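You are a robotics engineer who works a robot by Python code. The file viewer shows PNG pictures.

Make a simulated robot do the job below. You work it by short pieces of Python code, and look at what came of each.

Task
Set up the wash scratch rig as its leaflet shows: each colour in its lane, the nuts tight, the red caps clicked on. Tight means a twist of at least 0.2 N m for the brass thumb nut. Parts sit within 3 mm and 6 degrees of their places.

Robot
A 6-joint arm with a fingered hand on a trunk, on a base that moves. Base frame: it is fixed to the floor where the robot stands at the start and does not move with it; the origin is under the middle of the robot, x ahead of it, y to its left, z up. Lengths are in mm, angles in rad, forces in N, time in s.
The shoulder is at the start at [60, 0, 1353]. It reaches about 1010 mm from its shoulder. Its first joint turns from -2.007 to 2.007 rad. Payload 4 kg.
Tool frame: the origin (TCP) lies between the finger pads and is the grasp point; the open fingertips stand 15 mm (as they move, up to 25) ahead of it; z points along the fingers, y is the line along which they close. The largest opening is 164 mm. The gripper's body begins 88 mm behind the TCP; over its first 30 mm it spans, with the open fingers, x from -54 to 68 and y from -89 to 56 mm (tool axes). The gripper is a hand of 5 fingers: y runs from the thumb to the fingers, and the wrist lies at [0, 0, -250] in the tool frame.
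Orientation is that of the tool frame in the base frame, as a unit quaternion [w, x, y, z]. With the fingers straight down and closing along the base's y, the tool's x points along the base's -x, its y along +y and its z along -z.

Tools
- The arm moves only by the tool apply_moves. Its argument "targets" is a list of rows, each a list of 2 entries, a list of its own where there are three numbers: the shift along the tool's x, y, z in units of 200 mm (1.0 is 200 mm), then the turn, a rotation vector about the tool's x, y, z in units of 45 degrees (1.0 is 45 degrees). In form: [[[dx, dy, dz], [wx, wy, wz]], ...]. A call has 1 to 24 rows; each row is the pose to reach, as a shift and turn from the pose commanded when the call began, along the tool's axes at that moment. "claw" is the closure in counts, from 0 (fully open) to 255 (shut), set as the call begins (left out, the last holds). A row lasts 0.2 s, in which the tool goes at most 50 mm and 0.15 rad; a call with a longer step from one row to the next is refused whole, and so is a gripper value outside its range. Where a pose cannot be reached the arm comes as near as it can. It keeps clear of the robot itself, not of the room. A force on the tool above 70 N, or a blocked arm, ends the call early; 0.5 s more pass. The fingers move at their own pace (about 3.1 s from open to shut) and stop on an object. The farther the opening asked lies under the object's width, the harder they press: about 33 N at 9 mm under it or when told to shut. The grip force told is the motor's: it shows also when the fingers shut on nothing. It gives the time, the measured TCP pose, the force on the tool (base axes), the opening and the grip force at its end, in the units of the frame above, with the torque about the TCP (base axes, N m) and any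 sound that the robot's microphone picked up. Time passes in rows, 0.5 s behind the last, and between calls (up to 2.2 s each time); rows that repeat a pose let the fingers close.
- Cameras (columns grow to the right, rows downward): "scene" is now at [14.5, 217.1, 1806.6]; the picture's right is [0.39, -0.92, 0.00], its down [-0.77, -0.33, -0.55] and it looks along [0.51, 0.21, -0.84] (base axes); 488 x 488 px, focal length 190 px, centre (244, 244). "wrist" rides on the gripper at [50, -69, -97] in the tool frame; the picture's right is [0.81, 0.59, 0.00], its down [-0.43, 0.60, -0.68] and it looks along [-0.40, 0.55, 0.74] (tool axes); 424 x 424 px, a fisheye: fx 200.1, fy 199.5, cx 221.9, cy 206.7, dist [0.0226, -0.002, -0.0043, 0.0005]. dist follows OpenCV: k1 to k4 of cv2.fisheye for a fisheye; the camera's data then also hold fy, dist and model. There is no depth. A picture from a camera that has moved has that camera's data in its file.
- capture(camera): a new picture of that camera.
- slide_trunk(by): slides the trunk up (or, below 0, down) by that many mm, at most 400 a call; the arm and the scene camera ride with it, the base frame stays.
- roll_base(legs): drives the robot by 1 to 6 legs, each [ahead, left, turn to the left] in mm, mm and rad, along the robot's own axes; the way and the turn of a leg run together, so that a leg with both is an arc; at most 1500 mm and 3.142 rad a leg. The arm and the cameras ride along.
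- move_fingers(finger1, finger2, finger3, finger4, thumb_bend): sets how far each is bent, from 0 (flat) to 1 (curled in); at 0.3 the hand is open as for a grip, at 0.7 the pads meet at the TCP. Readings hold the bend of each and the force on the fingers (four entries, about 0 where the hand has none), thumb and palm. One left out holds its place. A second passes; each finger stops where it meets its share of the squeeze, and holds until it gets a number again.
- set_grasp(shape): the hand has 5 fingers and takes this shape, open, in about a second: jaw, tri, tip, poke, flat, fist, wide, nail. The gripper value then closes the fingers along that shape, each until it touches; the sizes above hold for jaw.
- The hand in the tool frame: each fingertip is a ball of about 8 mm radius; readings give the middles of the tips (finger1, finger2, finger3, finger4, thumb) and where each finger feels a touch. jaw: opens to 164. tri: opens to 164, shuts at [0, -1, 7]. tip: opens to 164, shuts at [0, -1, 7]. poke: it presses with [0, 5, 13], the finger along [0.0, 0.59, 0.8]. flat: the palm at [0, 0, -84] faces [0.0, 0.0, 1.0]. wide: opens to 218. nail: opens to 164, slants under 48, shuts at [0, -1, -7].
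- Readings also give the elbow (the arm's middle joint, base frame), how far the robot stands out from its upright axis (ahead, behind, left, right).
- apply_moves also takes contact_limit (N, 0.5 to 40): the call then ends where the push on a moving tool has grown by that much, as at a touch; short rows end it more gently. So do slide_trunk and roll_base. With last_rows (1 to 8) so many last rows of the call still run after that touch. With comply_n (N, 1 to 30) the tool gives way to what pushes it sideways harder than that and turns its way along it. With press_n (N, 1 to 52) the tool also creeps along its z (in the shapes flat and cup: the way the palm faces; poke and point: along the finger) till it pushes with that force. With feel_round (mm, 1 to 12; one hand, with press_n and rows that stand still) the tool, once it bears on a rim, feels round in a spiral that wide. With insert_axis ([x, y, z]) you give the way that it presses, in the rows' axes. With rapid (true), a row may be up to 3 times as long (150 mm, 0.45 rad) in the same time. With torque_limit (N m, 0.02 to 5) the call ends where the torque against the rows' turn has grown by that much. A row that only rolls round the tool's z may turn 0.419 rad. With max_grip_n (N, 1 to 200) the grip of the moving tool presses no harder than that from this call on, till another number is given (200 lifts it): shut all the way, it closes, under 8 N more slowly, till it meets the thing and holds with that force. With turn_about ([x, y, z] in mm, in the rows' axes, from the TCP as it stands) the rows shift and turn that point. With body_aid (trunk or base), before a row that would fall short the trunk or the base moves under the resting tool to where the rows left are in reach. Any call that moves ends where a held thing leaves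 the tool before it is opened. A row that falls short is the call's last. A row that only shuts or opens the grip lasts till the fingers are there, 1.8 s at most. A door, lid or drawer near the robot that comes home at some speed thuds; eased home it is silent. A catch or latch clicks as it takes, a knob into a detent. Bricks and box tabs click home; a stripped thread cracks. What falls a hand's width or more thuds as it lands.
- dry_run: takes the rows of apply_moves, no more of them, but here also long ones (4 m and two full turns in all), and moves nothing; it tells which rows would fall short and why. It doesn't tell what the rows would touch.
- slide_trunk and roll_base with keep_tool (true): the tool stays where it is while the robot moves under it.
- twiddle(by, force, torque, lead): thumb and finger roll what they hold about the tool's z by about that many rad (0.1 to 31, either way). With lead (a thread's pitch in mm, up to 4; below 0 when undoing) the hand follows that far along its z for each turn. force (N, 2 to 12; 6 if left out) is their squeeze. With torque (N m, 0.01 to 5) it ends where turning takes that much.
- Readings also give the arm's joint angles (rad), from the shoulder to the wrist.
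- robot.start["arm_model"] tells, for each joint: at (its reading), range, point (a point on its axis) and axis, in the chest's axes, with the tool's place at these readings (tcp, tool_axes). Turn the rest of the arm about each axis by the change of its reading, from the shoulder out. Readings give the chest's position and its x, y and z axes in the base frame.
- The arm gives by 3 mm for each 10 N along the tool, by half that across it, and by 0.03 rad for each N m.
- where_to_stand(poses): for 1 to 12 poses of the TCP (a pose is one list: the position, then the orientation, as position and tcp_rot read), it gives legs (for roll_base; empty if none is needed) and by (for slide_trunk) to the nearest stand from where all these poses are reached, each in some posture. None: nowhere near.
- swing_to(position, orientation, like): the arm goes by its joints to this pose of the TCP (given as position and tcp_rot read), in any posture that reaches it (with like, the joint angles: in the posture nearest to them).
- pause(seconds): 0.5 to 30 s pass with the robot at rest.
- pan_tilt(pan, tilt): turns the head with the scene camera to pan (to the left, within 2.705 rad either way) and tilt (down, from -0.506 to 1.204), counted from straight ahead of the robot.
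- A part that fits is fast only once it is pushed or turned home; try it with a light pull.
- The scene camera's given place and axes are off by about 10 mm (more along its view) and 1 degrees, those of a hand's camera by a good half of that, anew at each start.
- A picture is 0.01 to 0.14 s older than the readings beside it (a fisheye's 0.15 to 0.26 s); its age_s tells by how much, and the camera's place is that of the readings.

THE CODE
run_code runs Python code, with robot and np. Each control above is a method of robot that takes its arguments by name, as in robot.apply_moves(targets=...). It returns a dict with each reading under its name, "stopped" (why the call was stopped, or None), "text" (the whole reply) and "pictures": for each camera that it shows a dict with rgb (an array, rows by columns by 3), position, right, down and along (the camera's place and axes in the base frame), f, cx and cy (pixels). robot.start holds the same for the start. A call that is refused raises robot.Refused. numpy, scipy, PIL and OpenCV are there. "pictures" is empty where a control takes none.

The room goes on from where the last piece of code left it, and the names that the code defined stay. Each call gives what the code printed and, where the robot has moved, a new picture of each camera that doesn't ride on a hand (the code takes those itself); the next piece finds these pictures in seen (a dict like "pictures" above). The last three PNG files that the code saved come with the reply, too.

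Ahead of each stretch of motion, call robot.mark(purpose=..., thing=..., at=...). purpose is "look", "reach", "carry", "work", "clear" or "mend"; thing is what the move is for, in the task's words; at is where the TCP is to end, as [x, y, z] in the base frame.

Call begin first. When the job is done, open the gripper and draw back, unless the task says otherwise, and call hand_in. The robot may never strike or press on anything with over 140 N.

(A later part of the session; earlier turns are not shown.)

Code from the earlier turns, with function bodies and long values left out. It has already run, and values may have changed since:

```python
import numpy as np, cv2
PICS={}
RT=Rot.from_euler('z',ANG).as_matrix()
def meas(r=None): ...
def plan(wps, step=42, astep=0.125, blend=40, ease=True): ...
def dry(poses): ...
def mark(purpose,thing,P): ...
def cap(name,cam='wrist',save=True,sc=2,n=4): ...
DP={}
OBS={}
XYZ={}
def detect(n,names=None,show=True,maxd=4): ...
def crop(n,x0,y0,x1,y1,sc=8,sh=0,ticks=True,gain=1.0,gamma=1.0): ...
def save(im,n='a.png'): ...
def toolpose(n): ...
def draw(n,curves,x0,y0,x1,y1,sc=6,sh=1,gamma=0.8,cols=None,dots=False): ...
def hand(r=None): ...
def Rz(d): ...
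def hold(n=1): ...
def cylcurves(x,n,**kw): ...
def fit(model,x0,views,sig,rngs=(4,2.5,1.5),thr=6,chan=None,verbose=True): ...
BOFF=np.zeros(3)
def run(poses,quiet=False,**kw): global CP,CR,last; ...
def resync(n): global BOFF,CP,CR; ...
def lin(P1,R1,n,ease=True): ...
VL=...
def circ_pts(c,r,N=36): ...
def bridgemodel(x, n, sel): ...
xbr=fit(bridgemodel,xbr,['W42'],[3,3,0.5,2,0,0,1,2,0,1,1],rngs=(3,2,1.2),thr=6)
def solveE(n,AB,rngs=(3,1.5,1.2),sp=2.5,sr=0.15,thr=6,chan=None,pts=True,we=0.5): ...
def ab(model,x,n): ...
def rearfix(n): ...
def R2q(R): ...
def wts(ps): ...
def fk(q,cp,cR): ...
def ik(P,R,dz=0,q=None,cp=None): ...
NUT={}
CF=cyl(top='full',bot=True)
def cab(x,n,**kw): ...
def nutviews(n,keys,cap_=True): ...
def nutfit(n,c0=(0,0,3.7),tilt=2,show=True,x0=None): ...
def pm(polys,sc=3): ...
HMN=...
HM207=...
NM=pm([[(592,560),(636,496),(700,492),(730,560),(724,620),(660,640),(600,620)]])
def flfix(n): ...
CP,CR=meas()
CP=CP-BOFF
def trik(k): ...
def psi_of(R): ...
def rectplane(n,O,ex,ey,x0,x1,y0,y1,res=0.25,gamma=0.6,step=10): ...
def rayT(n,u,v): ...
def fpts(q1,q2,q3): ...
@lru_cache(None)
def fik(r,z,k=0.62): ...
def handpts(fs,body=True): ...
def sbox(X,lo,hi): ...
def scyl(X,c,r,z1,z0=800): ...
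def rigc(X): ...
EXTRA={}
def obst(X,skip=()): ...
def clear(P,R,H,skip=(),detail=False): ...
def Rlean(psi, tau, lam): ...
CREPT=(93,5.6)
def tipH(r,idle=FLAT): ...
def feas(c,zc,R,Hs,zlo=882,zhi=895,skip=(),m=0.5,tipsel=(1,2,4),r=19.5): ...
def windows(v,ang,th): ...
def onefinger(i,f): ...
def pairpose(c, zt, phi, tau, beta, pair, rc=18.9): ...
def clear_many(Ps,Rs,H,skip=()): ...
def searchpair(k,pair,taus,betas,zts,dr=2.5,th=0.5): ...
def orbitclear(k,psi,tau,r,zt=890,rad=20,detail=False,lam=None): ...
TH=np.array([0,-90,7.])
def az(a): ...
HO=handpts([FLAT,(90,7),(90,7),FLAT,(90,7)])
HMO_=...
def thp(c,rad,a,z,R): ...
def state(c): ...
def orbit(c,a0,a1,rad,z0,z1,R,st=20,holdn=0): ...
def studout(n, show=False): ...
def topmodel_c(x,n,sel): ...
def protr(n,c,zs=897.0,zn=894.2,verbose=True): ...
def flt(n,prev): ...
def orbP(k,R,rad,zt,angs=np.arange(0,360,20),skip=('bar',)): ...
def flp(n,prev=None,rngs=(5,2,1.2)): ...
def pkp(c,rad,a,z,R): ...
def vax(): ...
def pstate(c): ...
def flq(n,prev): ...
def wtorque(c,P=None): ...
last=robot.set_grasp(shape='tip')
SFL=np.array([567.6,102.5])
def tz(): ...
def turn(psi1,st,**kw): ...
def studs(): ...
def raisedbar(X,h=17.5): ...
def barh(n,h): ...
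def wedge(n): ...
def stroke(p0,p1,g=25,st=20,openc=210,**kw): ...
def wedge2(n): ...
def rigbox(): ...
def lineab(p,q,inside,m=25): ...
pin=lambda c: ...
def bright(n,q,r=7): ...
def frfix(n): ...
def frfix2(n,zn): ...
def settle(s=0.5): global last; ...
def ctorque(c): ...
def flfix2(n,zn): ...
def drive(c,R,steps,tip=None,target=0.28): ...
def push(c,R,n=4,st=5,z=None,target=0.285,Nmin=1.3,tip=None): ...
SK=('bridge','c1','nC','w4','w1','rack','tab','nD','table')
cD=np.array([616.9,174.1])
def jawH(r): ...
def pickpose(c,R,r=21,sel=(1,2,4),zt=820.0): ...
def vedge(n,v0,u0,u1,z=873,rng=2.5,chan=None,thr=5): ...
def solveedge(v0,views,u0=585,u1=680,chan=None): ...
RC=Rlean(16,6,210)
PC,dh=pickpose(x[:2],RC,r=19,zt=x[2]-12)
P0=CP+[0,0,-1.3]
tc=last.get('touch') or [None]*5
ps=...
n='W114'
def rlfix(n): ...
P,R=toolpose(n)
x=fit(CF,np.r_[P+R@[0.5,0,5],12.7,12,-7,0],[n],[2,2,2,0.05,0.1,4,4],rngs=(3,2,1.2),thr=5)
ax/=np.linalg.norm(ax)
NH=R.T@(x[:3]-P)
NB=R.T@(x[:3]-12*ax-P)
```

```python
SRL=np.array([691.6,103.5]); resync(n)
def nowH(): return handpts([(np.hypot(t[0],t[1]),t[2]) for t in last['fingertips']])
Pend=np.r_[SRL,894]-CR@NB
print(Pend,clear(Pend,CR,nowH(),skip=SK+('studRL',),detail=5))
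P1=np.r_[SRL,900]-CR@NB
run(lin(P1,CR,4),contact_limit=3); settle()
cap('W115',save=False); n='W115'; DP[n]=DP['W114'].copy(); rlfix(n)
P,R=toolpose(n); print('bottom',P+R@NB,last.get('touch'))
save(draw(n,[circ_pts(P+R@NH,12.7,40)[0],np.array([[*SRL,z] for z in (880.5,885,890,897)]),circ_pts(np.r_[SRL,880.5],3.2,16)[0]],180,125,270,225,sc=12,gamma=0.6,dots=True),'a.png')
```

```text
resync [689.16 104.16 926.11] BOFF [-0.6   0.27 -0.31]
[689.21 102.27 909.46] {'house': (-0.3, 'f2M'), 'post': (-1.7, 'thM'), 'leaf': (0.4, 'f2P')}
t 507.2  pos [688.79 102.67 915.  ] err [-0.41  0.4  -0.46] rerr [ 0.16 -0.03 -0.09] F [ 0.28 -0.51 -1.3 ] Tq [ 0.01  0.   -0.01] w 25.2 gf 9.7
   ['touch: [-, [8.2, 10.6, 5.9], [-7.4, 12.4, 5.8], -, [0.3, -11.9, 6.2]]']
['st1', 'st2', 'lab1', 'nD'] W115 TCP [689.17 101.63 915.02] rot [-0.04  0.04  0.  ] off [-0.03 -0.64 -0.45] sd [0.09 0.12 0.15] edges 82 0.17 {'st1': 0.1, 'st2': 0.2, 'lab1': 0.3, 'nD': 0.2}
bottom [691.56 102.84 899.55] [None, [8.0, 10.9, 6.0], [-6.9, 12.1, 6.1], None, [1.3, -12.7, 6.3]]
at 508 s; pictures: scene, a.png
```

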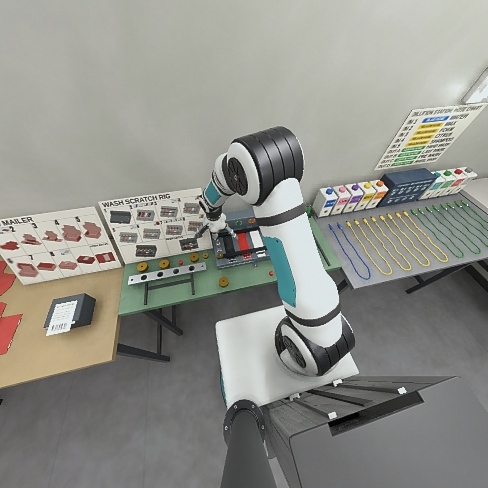

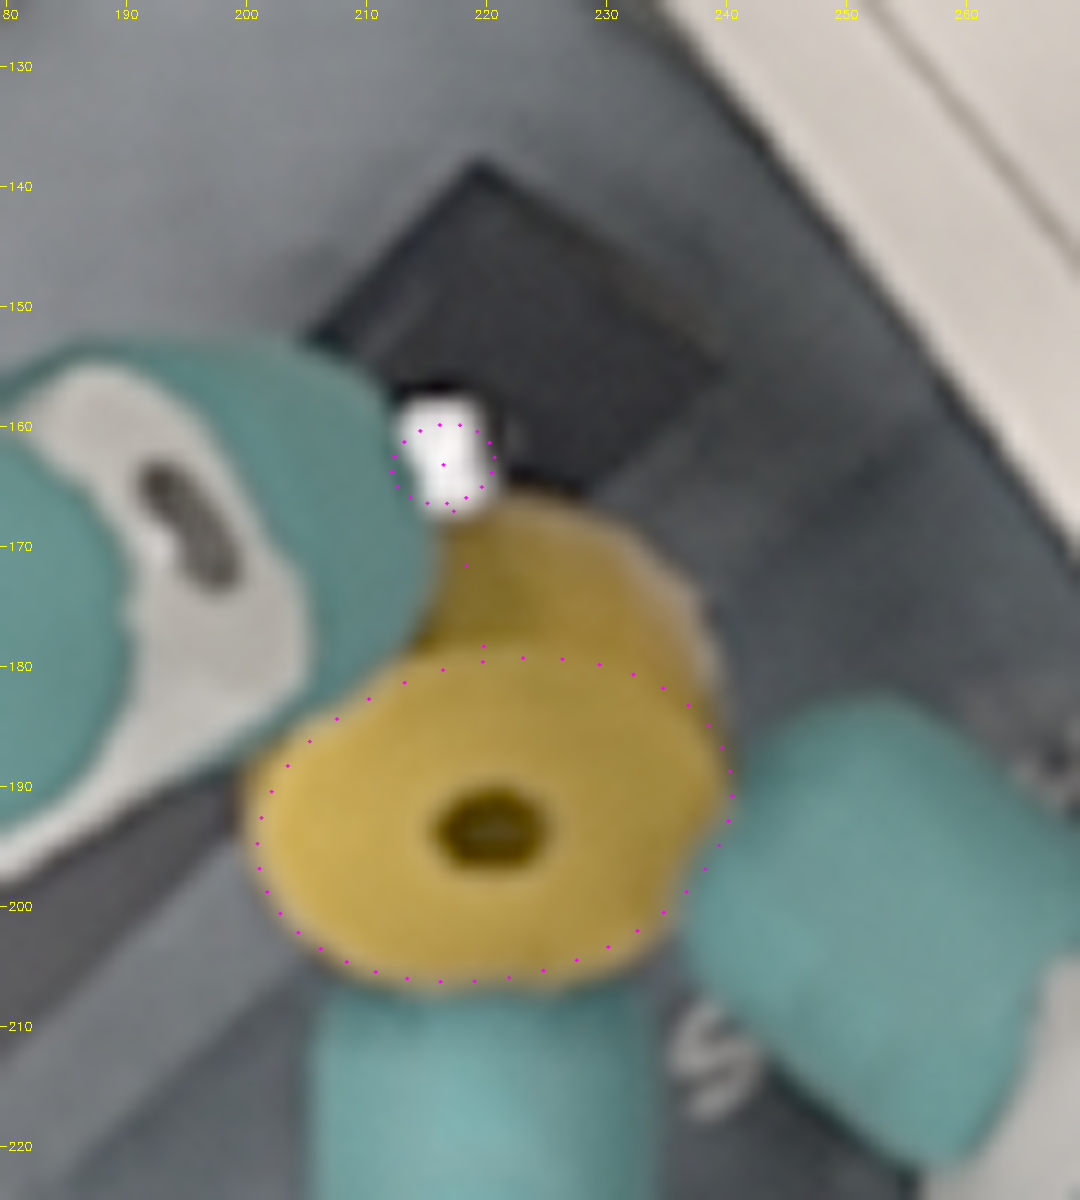

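```python
resync(n); P0=CP.copy(); R2=Rz(-1.5)@CR
P1=np.r_[SRL+[0,0.1],899]-R2@NB
ps=[(P1,R2)]+[(P1+[0,0,-1.6*i],R2) for i in range(1,6)]
run(ps,contact_limit=3); settle()
cap('W116',save=False); n='W116'; DP[n]=DP['W114'].copy(); rlfix(n)
P,R=toolpose(n); print('bottom',P+R@NB,last.get('touch'),last['finger forces'],RT.T@np.array(last['mean force']))
PICS[n]['mask']=HMN
x=fit(CF,np.r_[P+R@NH,12.7,12,-6,0],[n],[2,2,2,0.05,0.1,4,4],rngs=(3,2,1.2),thr=5)
ax=np.array([np.tan(np.radians(x[5])),np.tan(np.radians(x[6])),1]);ax/=np.linalg.norm(ax); print('bottom fit',x[:3]-12*ax)
save(draw(n,cylcurves(x,n,top='full',bot=True)+[np.array([[*SRL,z] for z in (880.5,885,890,897)])],180,125,270,225,sc=12,gamma=0.6,dots=True),'a.png')
```

```text
resync [689.17 101.63 915.02] BOFF [ 0.9  -0.53 -0.42]
t 508.8 STOP pos [688.75 104.56 914.4 ] err [-0.44  2.11 -0.07] rerr [ 0.06  0.05 -0.02] F [-0.82 -0.21 -0.1 ] Tq [-0.01  0.02  0.02] w 25.3 gf 10.6
   ['touch: [-, [8.0, 11.4, 6.3], [-7.0, 11.1, 5.4], -, [1.4, -13.8, 5.6]]', "stopped in row 3: the force on the tool changed by as much as was asked; the commanded pose now lies on the row's line, as far along as the tool got"]
['st1', 'st2', 'lab1', 'nD'] W116 TCP [689.05 102.64 914.21] rot [-0.03  0.06  0.02] off [-0.14  0.19 -0.26] sd [0.09 0.12 0.15] edges 86 0.18 {'st1': 0.1, 'st2': 0.2, 'lab1': 0.4, 'nD': 0.1}
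bottom [691.45 103.78 898.74] [None, [7.5, 9.7, 5.5], [-6.9, 10.3, 6.1], None, [1.3, -12.4, 5.1]] [0.0, 6.4, 4.2, 0.0, 8.7, 0.0] [-0.58  0.57  0.31]
x [689.47 103.99 911.23  12.69  12.05  -6.57  -2.78] sd [0.38 0.34 0.46 0.05 0.1  0.64 0.49] [('W116', 129, 0.19)]
bottom fit [690.84 104.56 899.33]
at 509 s; pictures: scene, a.png
```

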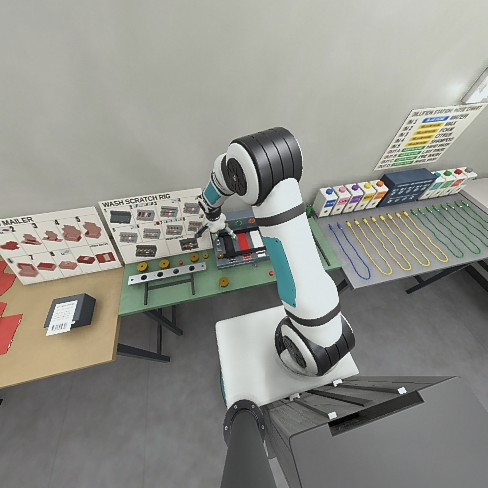

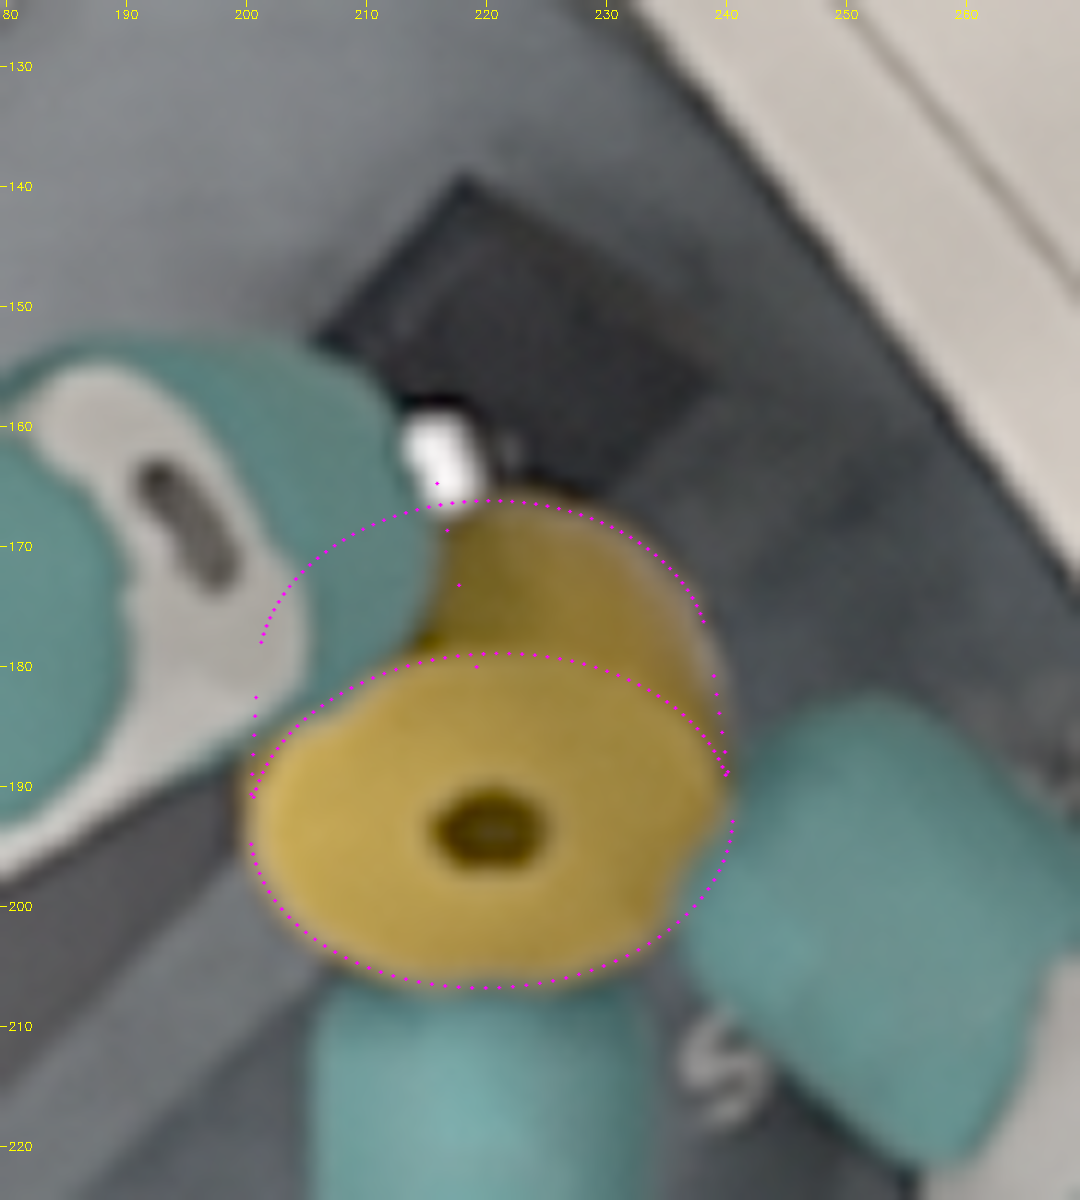

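```python
resync(n)
run(hold(4),press_n=3,insert_axis=vax()); print(last['touch'],last['finger forces'])
cap('W117',save=False); n='W117'; DP[n]=DP['W114'].copy(); rlfix(n)
P,R=toolpose(n); print('bottom',P+R@NB)
def heldfit(n,t0=(-6,0)):
    PICS[n]['mask']=HMN; P,R=toolpose(n)
    x=fit(CF,np.r_[P+R@NH,12.7,12,t0],[n],[2,2,2,0.05,0.1,4,4],rngs=(3,2,1.2),thr=5)
    ax=np.array([np.tan(np.radians(x[5])),np.tan(np.radians(x[6])),1]);ax/=np.linalg.norm(ax); print('bottom fit',x[:3]-12*ax,'top in hand',R.T@(x[:3]-P)); return x
x=heldfit(n)
save(draw(n,cylcurves(x,n,top='full',bot=True)+[np.array([[*SRL,z] for z in (880.5,885,890,897)])],180,125,270,225,sc=12,gamma=0.6,dots=True),'a.png')
```

```text
resync [689.05 102.64 914.21] BOFF [-0.21  1.29  0.19]
t 510.3  pos [688.97 103.96 914.1 ] err [-0.08  1.32  0.19] rerr [ 0.34 -0.03 -0.01] F [-1.58  1.05  2.4 ] Tq [0.01 0.03 0.02] w 25.3 gf 10.2
   ['mean force: [-2.23, -0.09, 1.37]', 'touch: [-, [7.9, 10.8, 6.0], [-7.1, 11.1, 6.4], -, [1.2, -12.7, 5.6]]']
[None, [7.9, 10.8, 6.0], [-7.1, 11.1, 6.4], None, [1.2, -12.7, 5.6]] [0.0, 7.0, 4.4, 0.0, 9.3, 0.0]
['st1', 'st2', 'lab1', 'nD'] W117 TCP [689.16 102.62 913.91] rot [ 0.04 -0.03  0.  ] off [ 0.11 -0.02 -0.  ] sd [0.09 0.11 0.15] edges 84 0.18 {'st1': 0.1, 'st2': 0.2, 'lab1': 0.4, 'nD': 0.1}
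bottom [691.56 103.78 898.44]
x [689.36 104.08 911.28  12.7   12.03  -5.97  -2.64] sd [0.39 0.35 0.47 0.05 0.1  0.65 0.51] [('W117', 130, 0.29)]
bottom fit [690.61 104.63 899.35] top in hand [ 1.35 -0.73  2.6 ]
at 510 s; pictures: scene, a.png
```

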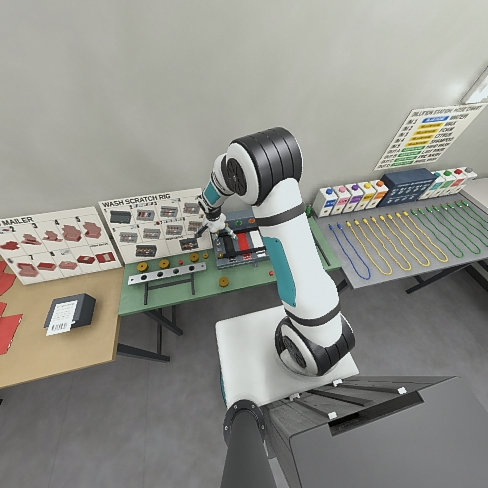

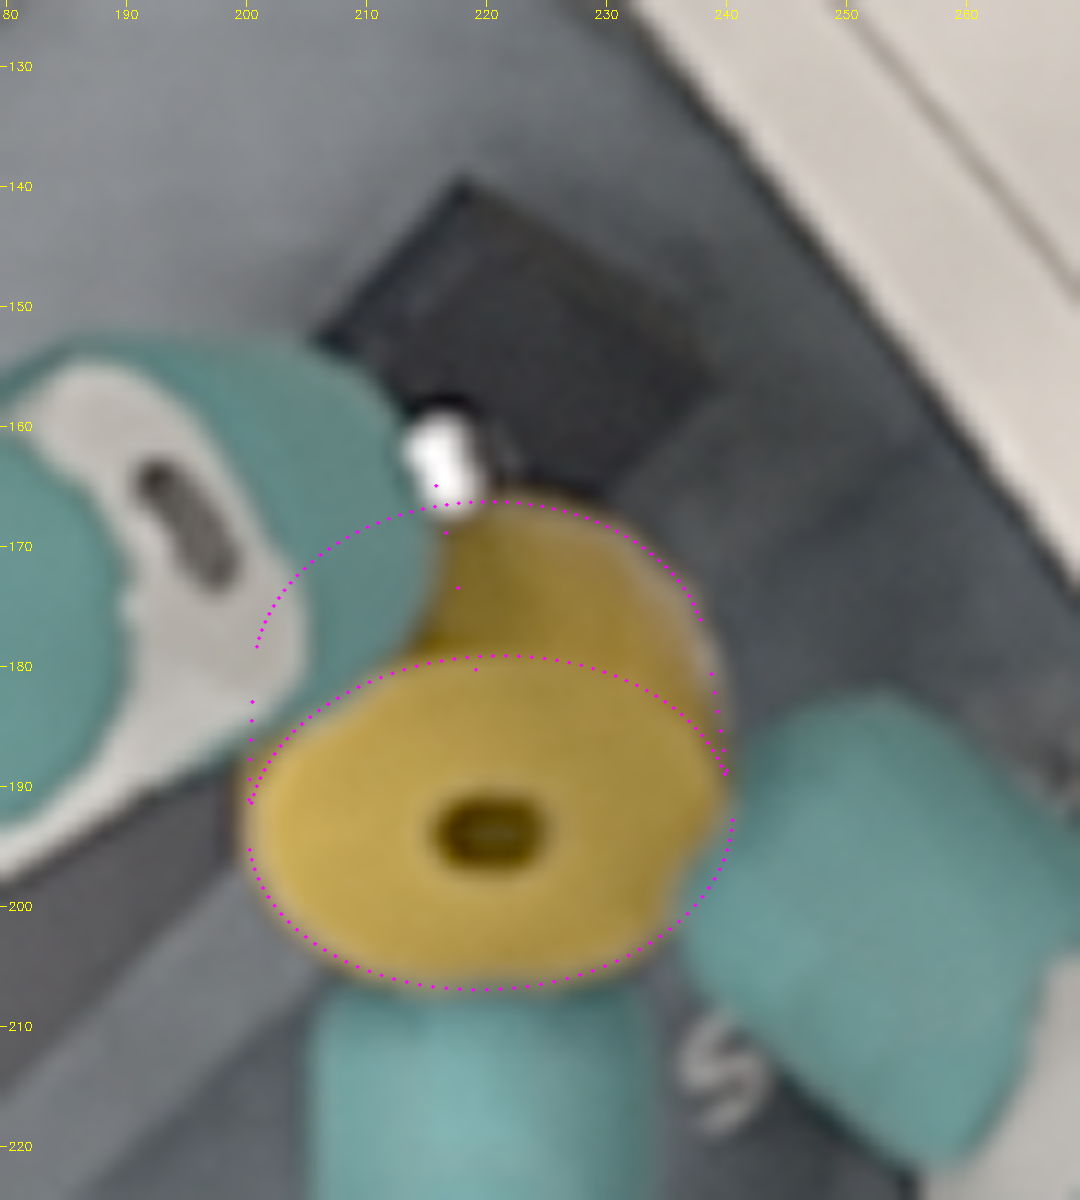

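```python
resync(n); P0=CP.copy()
ps=[(P0+[-0.4*i,0,0],CR) for i in range(1,5)]+[(P0+[-1.6,0,0],CR)]*2
run(ps,press_n=3,insert_axis=vax()); print(last['touch'],last['finger forces'])
cap('W118',save=False); n='W118'; DP[n]=DP['W114'].copy(); rlfix(n)
P,R=toolpose(n); print('bottom',P+R@NB); x=heldfit(n)
```

```text
resync [689.16 102.62 913.91] BOFF [-0.18  1.34  0.19]
t 511.8  pos [688.89 103.43 909.3 ] err [1.33 0.81 0.19] rerr [ 0.3   0.   -0.01] F [0.85 1.24 0.7 ] Tq [ 0.   -0.04  0.04] w 25.3 gf 10.2
   ['mean force: [-0.3, 0.94, 0.35]', 'touch: [-, [8.0, 11.1, 5.8], [-7.3, 12.6, 6.7], -, [1.3, -13.2, 5.7]]']
[None, [8.0, 11.1, 5.8], [-7.3, 12.6, 6.7], None, [1.3, -13.2, 5.7]] [0.0, 7.3, 4.8, 0.0, 7.4, 0.1]
['st1', 'st2', 'lab1', 'nD'] W118 TCP [688.17 102.3  910.1 ] rot [-0.02 -0.05 -0.  ] off [ 0.62 -0.32  1.  ] sd [0.09 0.11 0.15] edges 82 0.2 {'st1': 0.1, 'st2': 0.2, 'lab1': 0.4, 'nD': 0.2}
bottom [690.59 103.45 894.64]
x [688.84 103.89 907.12  12.7   12.03  -6.87  -2.22] sd [0.38 0.34 0.46 0.05 0.1  0.66 0.52] [('W118', 130, 0.2)]
bottom fit [690.28 104.35 895.22] top in hand [ 1.57 -0.4   3.04]
at 512 s; pictures: scene
```

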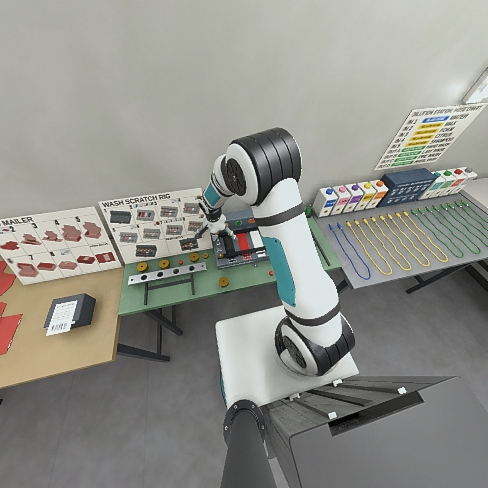

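```python
run(hold(4),press_n=2.5,insert_axis=vax()); print(last['touch'],last['finger forces'])
cap('W119',save=False); n='W119'; DP[n]=DP['W114'].copy(); rlfix(n)
P,R=toolpose(n); print('bottom',P+R@NB); x=heldfit(n); print(clear(P,R,nowH(),skip=SK+('studRL',),detail=5))
save(crop(n,100,110,340,310,sc=5,gamma=0.6),'a.png')
```

```text
t 513.0  pos [687.96 103.63 908.6 ] err [0.41 1.01 0.19] rerr [ 0.13 -0.2   0.06] F [-1.09  1.11  1.9 ] Tq [ 0.03 -0.12  0.06] w 24.8 gf 9.6
   ['mean force: [-0.22, 0.74, 0.96]', 'touch: [-, [8.0, 11.3, 6.7], [-7.0, 11.6, 5.6], -, [1.1, -13.1, 6.6]]']
[None, [8.0, 11.3, 6.7], [-7.0, 11.6, 5.6], None, [1.1, -13.1, 6.6]] [0.1, 10.6, 5.0, 0.0, 8.2, 0.0]
['st1', 'st2', 'lab1', 'nD'] W119 TCP [687.7  103.05 908.47] rot [-0.02 -0.14  0.04] off [0.14 0.44 0.06] sd [0.09 0.12 0.15] edges 81 0.18 {'st1': 0.1, 'st2': 0.2, 'lab1': 0.5, 'nD': 0.2}
bottom [690.15 104.21 893.  ]
x [688.5  104.7  905.92  12.7   12.04  -6.49  -1.78] sd [0.38 0.34 0.46 0.05 0.1  0.66 0.52] [('W119', 127, 0.19)]
bottom fit [689.85 105.08 894.01] top in hand [ 1.68 -0.2   2.64]
{'house': (0.2, 'f2M'), 'post': (-1.0, 'thM'), 'leaf': (0.4, 'f2P')}
at 513 s; pictures: scene, a.png
```

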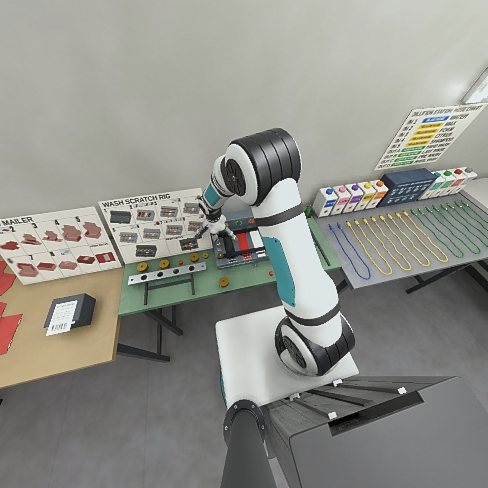

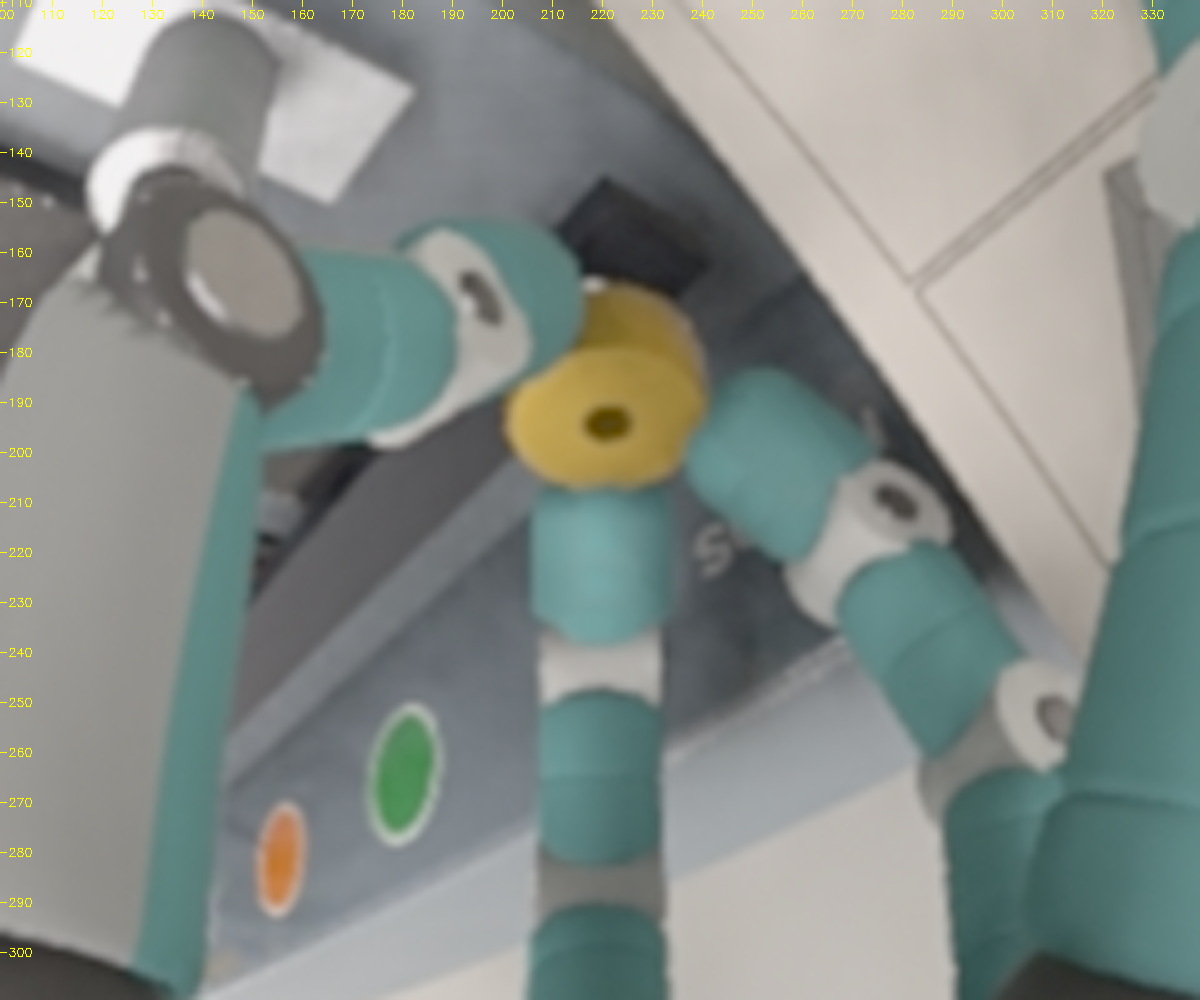

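```python
mark('clear','brass thumb nut',CP+[-8,0,45])
run(hold(1),claw=210); print(last.get('touch'),last['finger forces'],last.get('sound'))
cap('W120',save=False); n='W120'
save(crop(n,150,120,290,250,sc=8,gamma=0.6),'a.png')
```

```text
t 513.6  pos [687.64 102.89 907.6 ] err [ 0.08  0.27 -0.81] rerr [ 0.14 -0.2  -0.1 ] F [-1.88  1.34  1.8 ] Tq [ 0.02 -0.1   0.07] w 26.3 gf 0.1
   ['mean force: [-1.42, 0.68, 1.94]', 'touch: [-, [25.7, 39.9, -11.9], -, -, [1.1, -12.7, 6.1]]']
[None, [25.7, 39.9, -11.9], None, None, [1.1, -12.7, 6.1]] [0.1, 7.2, 0.2, 0.1, 1.1, 0.1] None
at 514 s; pictures: scene, a.png
```

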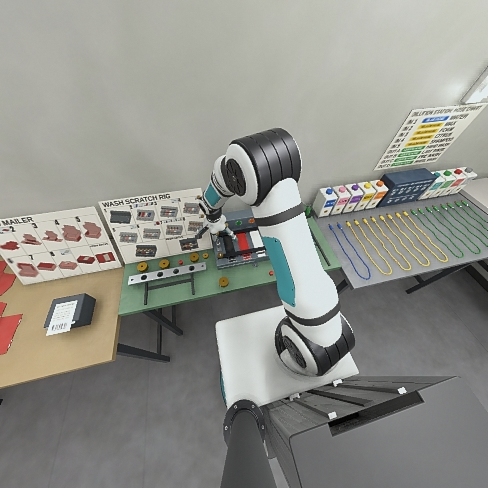

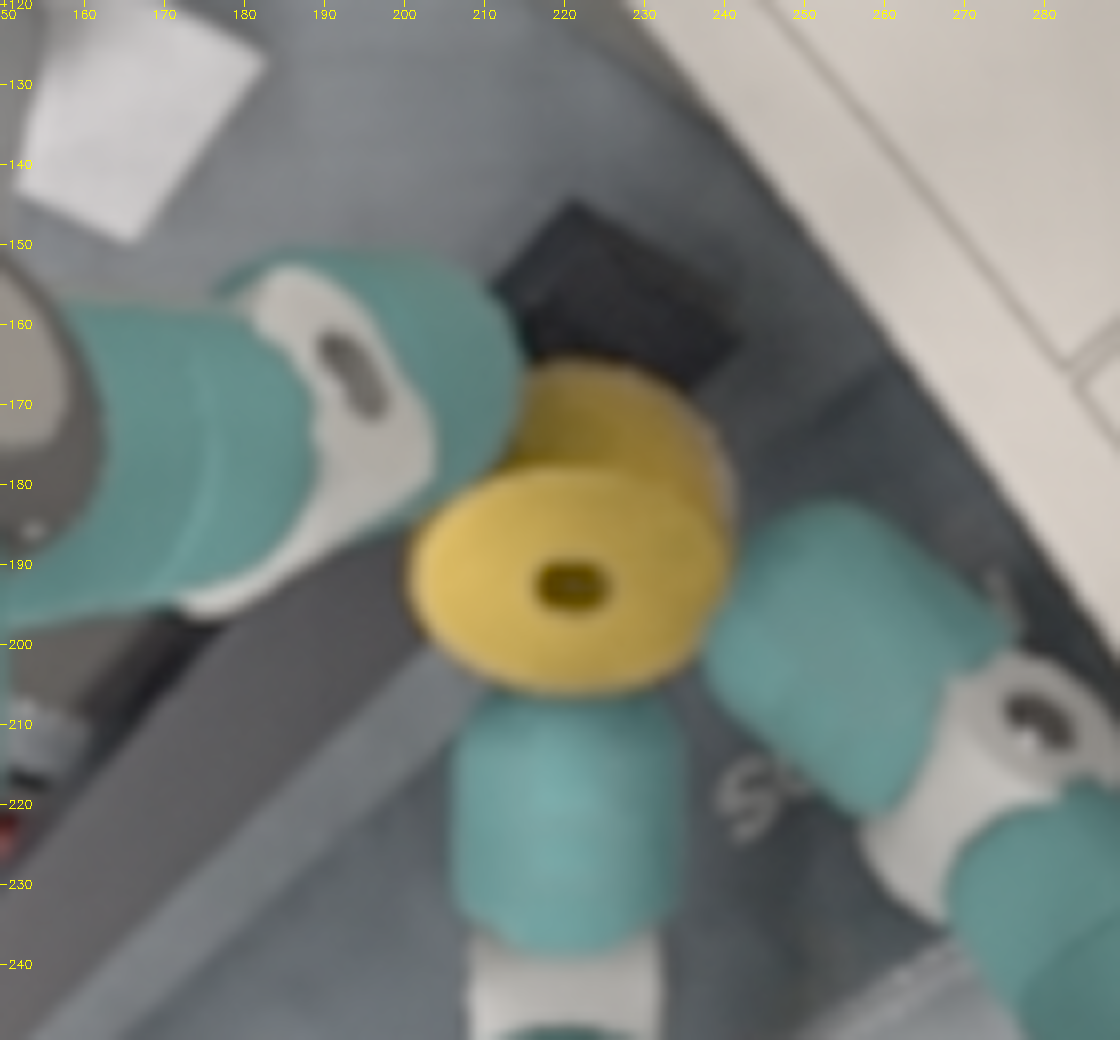

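```python
settle(); print(last['gripper_width'],last.get('touch'),last['finger forces'],last.get('sound'),RT.T@np.array(last['mean force'])); hand()
cap('W121',save=False); n='W121'
save(crop(n,150,120,290,250,sc=8,gamma=0.6),'a.png')
```

```text
28.9 [None, [26.7, 41.1, -13.6], None, None, [-6.4, -50.5, -28.7]] [0.0, 9.1, 0.0, 0.0, 0.8, 0.0] None [-2.62  0.81  1.9 ]
tips [[88.7, -29.0, 5.3], [11.9, 16.0, 6.0], [-11.6, 18.5, 5.7], [-93.5, -31.6, 4.0], [0.6, -20.0, 4.5]] bend [0.27, 0.64, 0.63, 0.23, 0.63] ff [0.0, 9.1, 0.0, 0.0, 0.8, 0.0]
at 514 s; pictures: scene, a.png
```

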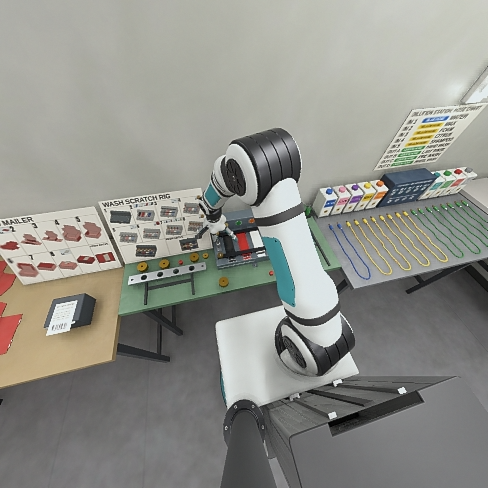

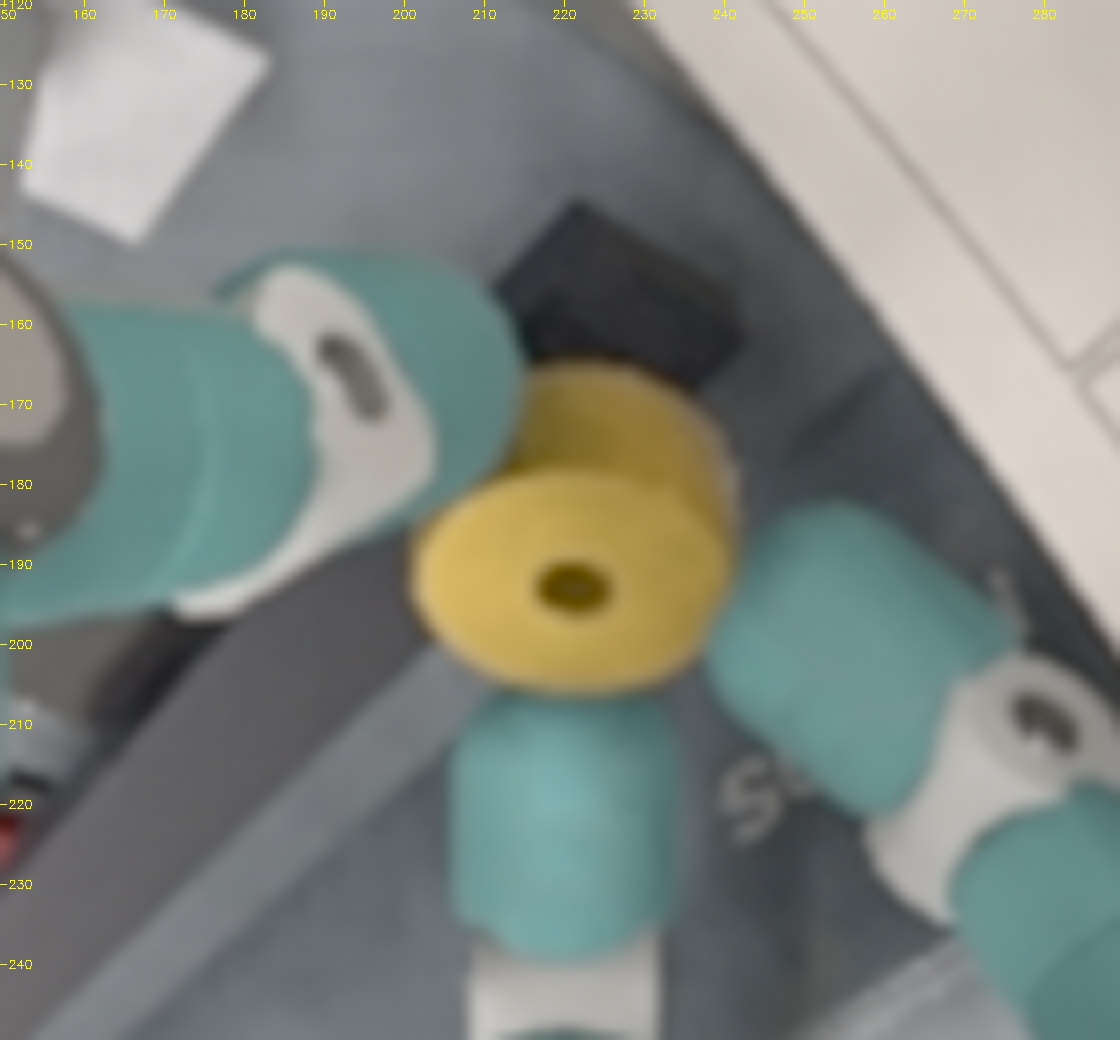

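```python
DP[n]=DP['W119'].copy(); rlfix(n); x=heldfit(n,(-3,0))
save(draw(n,cylcurves(x,n,top='full',bot=True)+[np.array([[*SRL,z] for z in (880.5,885,890,897)])],180,140,270,225,sc=12,gamma=0.6,dots=True),'a.png')
```

```text
['st1', 'st2', 'lab1', 'nD'] W121 TCP [687.54 102.07 907.79] rot [-0.05 -0.19 -0.  ] off [-0.02 -0.54 -0.62] sd [0.09 0.12 0.15] edges 77 0.19 {'st1': 0.2, 'st2': 0.1, 'lab1': 0.4, 'nD': 0.2}
x [688.11 104.27 904.88  12.69  12.07  -9.08  -6.61] sd [0.37 0.32 0.44 0.05 0.09 0.59 0.5 ] [('W121', 132, 0.17)]
bottom fit [689.99 105.64 893.11] top in hand [ 2.14 -0.63  2.94]
at 514 s; pictures: a.png
```

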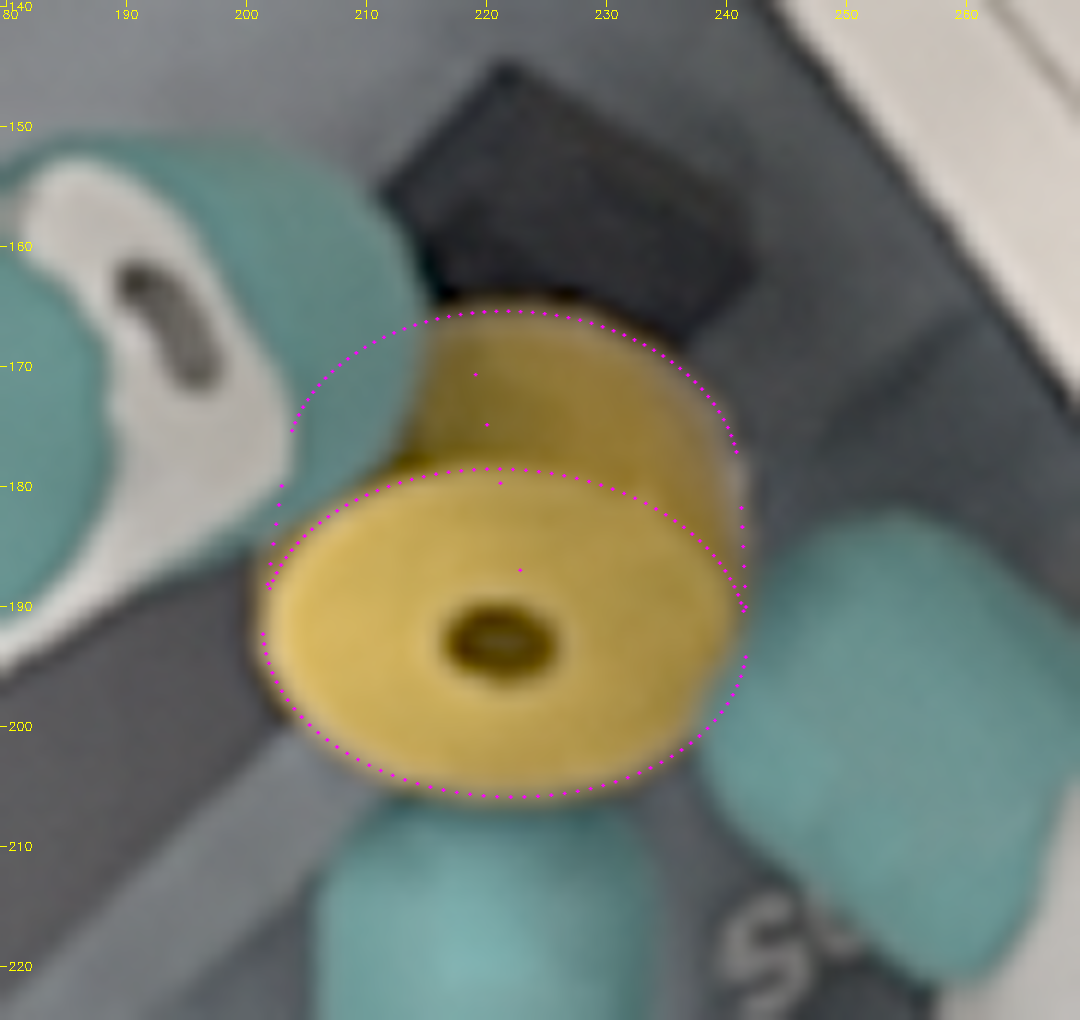

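```python
resync(n)
EXTRA.pop('nC'); EXTRA.pop('studRL'); EXTRA['nutRL']=lambda X: scyl(X,SRL,13.5,905)
RDG=Rlean(140,16,320); PD=np.r_[cD,841]-RDG@TH
print(PD)
Hn=nowH()
run([(CP+[0,0.3,1.5],CR),(CP+[0,0.5,5],CR),(CP+[0,0.5,12],CR),(CP+[-1,0.5,25],CR)],quiet=True)
cap('W122',save=False)
wp=[(CP+[-15,0,35],None),(np.r_[570,140,975],Rlean(40,5,200)),(PD+[-15,0,95],RDG),(PD+[0,0,50],RDG),(PD+[0,0,14],RDG)]
ps=plan(wp,blend=25,astep=0.14)
print(len(ps),[(round(clear(P,R,Hn)),round(clear(P,R,HO)),round(clear(P,R,tipH(55)))) for P,R in ps]); dry(ps)
save(crop('W122',150,100,290,230,sc=8,gamma=0.6),'a.png')
```

```text
resync [687.54 102.07 907.79] BOFF [-0.03  0.78 -0.29]
[552.1  228.47 872.54]
25 [(13, -12, -4), (25, -18, 8), (27, -2, 22), (29, 16, 38), (35, 36, 51), (37, 41, 47), (41, 40, 45), (49, 48, 47), (55, 56, 55), (45, 61, 64), (37, 57, 57), (31, 50, 50), (30, 47, 47), (35, 49, 49), (47, 47, 53), (62, 43, 50), (62, 40, 49), (64, 41, 50), (67, 43, 53), (71, 44, 58), (76, 49, 63), (73, 58, 67), (41, 41, 41), (22, 25, 27), (17, 15, 19)]
every row is in reach
fingertips at the last pose, as now bent (base frame): [[374.0, 375.0, 878.0], [337.0, 470.0, 885.0], [342.0, 494.0, 885.0], [408.0, 574.0, 879.0], [377.0, 476.0, 875.0]]
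at 516 s; pictures: scene, a.png
```

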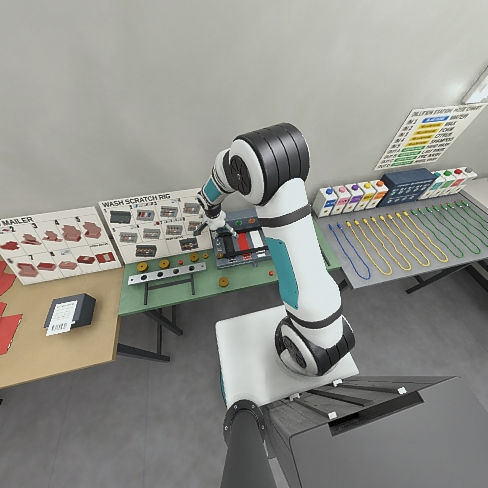

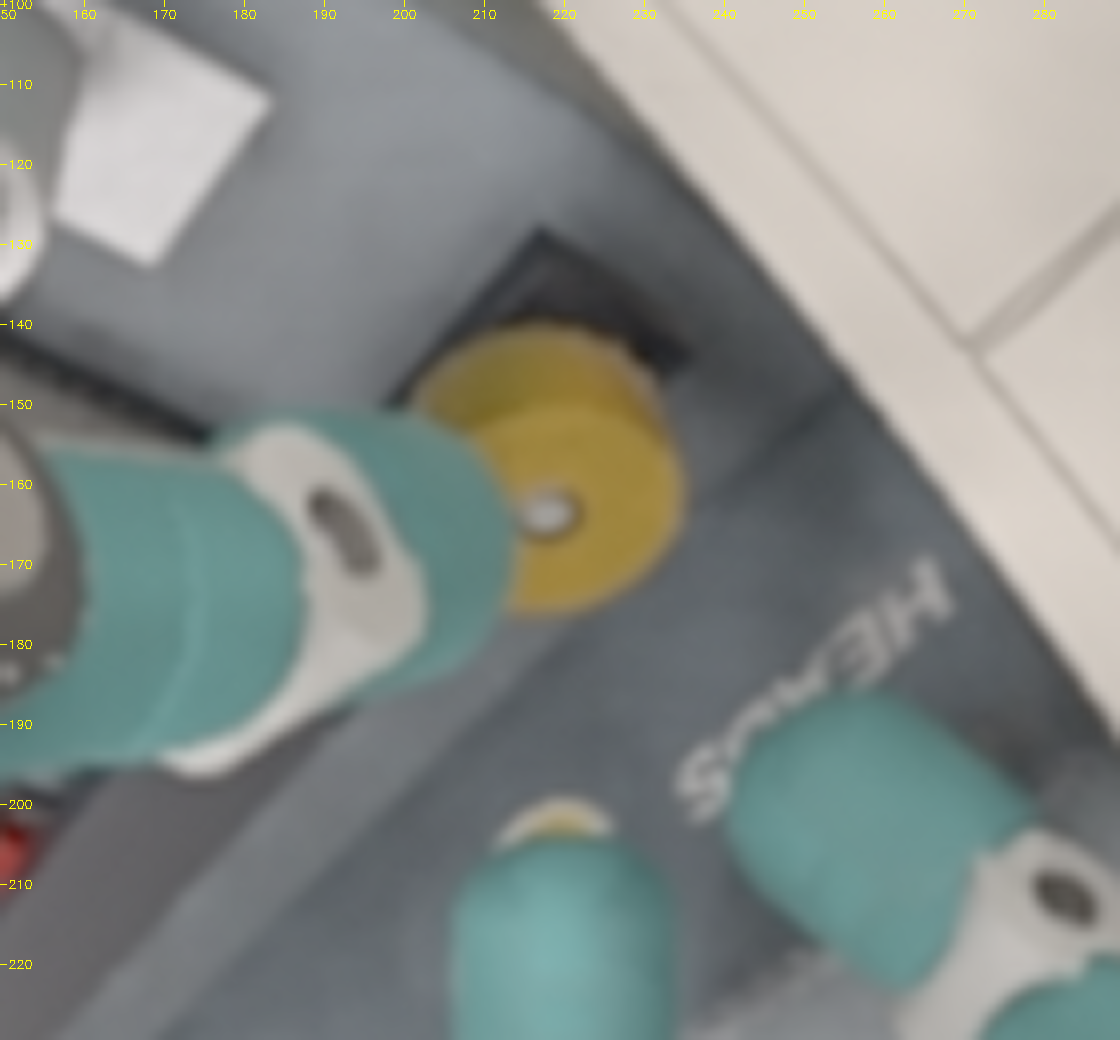

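```python
EXTRA['nutRL']=lambda X: scyl(X,SRL,12.7,897)
run(ps[:3],quiet=True)
mark('reach','brass thumb nut',PD)
run(ps[3:],claw=0); settle(); hand()
cap('W123',sc=3)
```

```text
t 521.4  pos [553.04 227.65 886.5 ] err [ 0.94 -0.82 -0.04] rerr [ 0.21  0.04 -0.1 ] F [-0.1  -0.17 -1.2 ] Tq [-0.03  0.03  0.02] w 163.7 gf 0.1
tips [[113.7, -37.7, -10.8], [52.8, 73.0, 5.6], [-52.5, 73.1, 6.7], [-113.4, -37.1, -11.2], [0.3, -90.4, 7.7]] bend [0.0, 0.3, 0.3, 0.0, 0.3] ff [0.1, 0.1, 0.0, 0.0, 0.1, 0.0]
at 522 s; pictures: scene, W123.png
```

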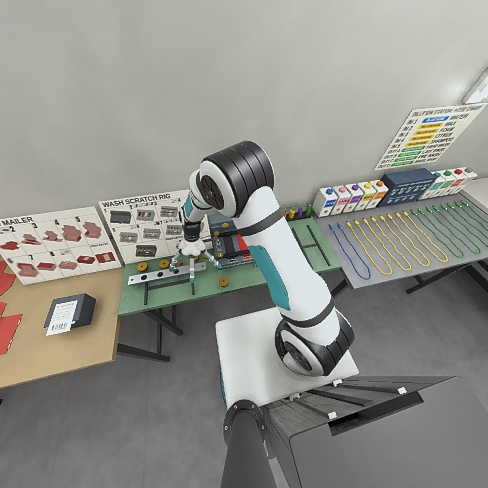

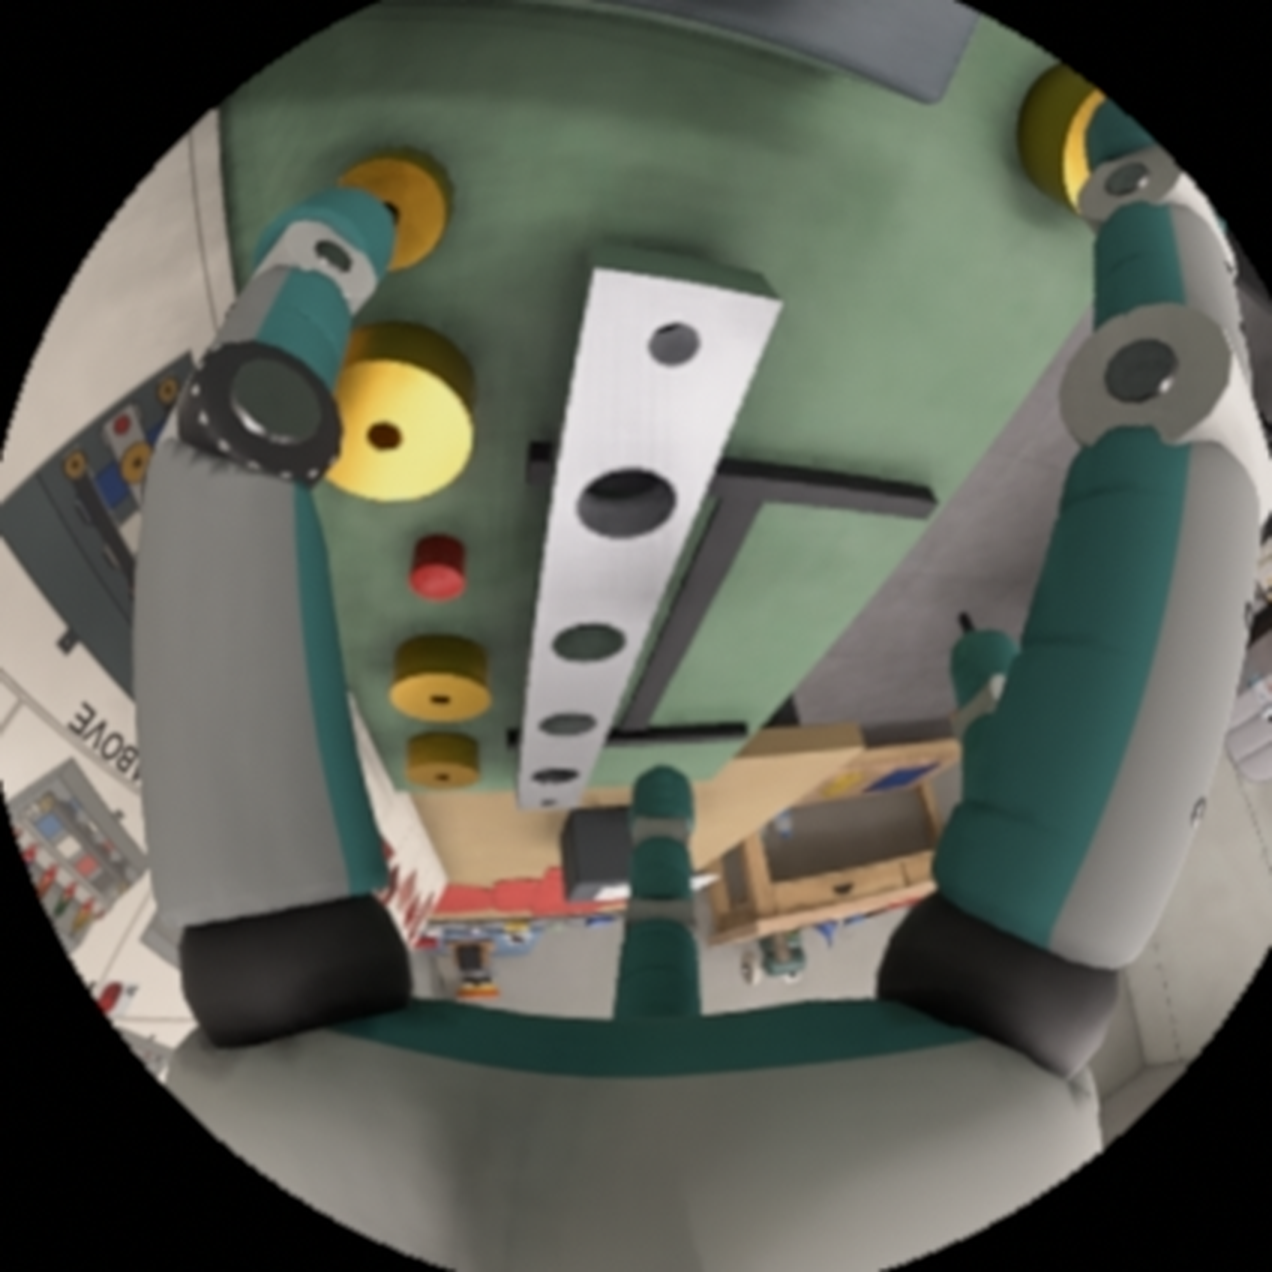

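```python
n='W123'; DP[n]=np.zeros(6); PICS[n]['mask']=HMO_
print(detect(n,names=['c2','w2','bh0'],maxd=4))
solveE(n,[ab(bridgemodel,xbr,n)],rngs=(3,2,1.2))
x=fit(CF,np.r_[cD,831.5,12.8,12,0,0],[n],[2,2,0.5,0.05,0.1,0,0],rngs=(3,2,1.2),thr=5)
resync(n); TH2=np.array([0.2,-90.2,7.4]); print('thumb',CP+CR@TH2)
P1=np.r_[x[:2],846]-CR@TH2
ps=lin(P1,CR,2,ease=False)+[(P1+[0,0,-2.5*i],CR) for i in range(1,5)]
run(ps,contact_limit=2.5); print(meas()[0]-BOFF+meas()[1]@np.array(last['fingertips'][4]))
```

```text
['w2', 'c2', 'bh0']
W123 TCP [554.   227.11 888.24] rot [ 0.25  0.09 -0.04] off [ 1.9  -1.36  1.7 ] sd [0.13 0.18 0.26] edges 315 0.2 {'w2': 0.4, 'c2': 0.6, 'bh0': 0.6}
x [617.22 174.33 831.39  12.77  12.06   0.     0.  ] sd [0.1  0.14 0.44 0.04 0.1  0.   0.  ] [('W123', 132, 0.2)]
resync [554.   227.11 888.24] BOFF [-0.96  0.54 -1.54]
thumb [618.65 172.63 855.93]
t 523.5 STOP pos [553.33 231.66 872.  ] err [ 0.75  2.85 -1.54] rerr [-0.14 -0.18 -0.13] F [-0.97  0.92  0.6 ] Tq [-0.03 -0.05  0.05] w 163.7 gf 0.1
   ['touch: [-, -, -, -, [1.3, -95.7, 13.2]]', "stopped in row 6: the force on the tool changed by as much as was asked; the commanded pose now lies on the row's line, as far along as the tool got"]
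[618.93 176.26 841.22]
at 523 s; pictures: scene
```

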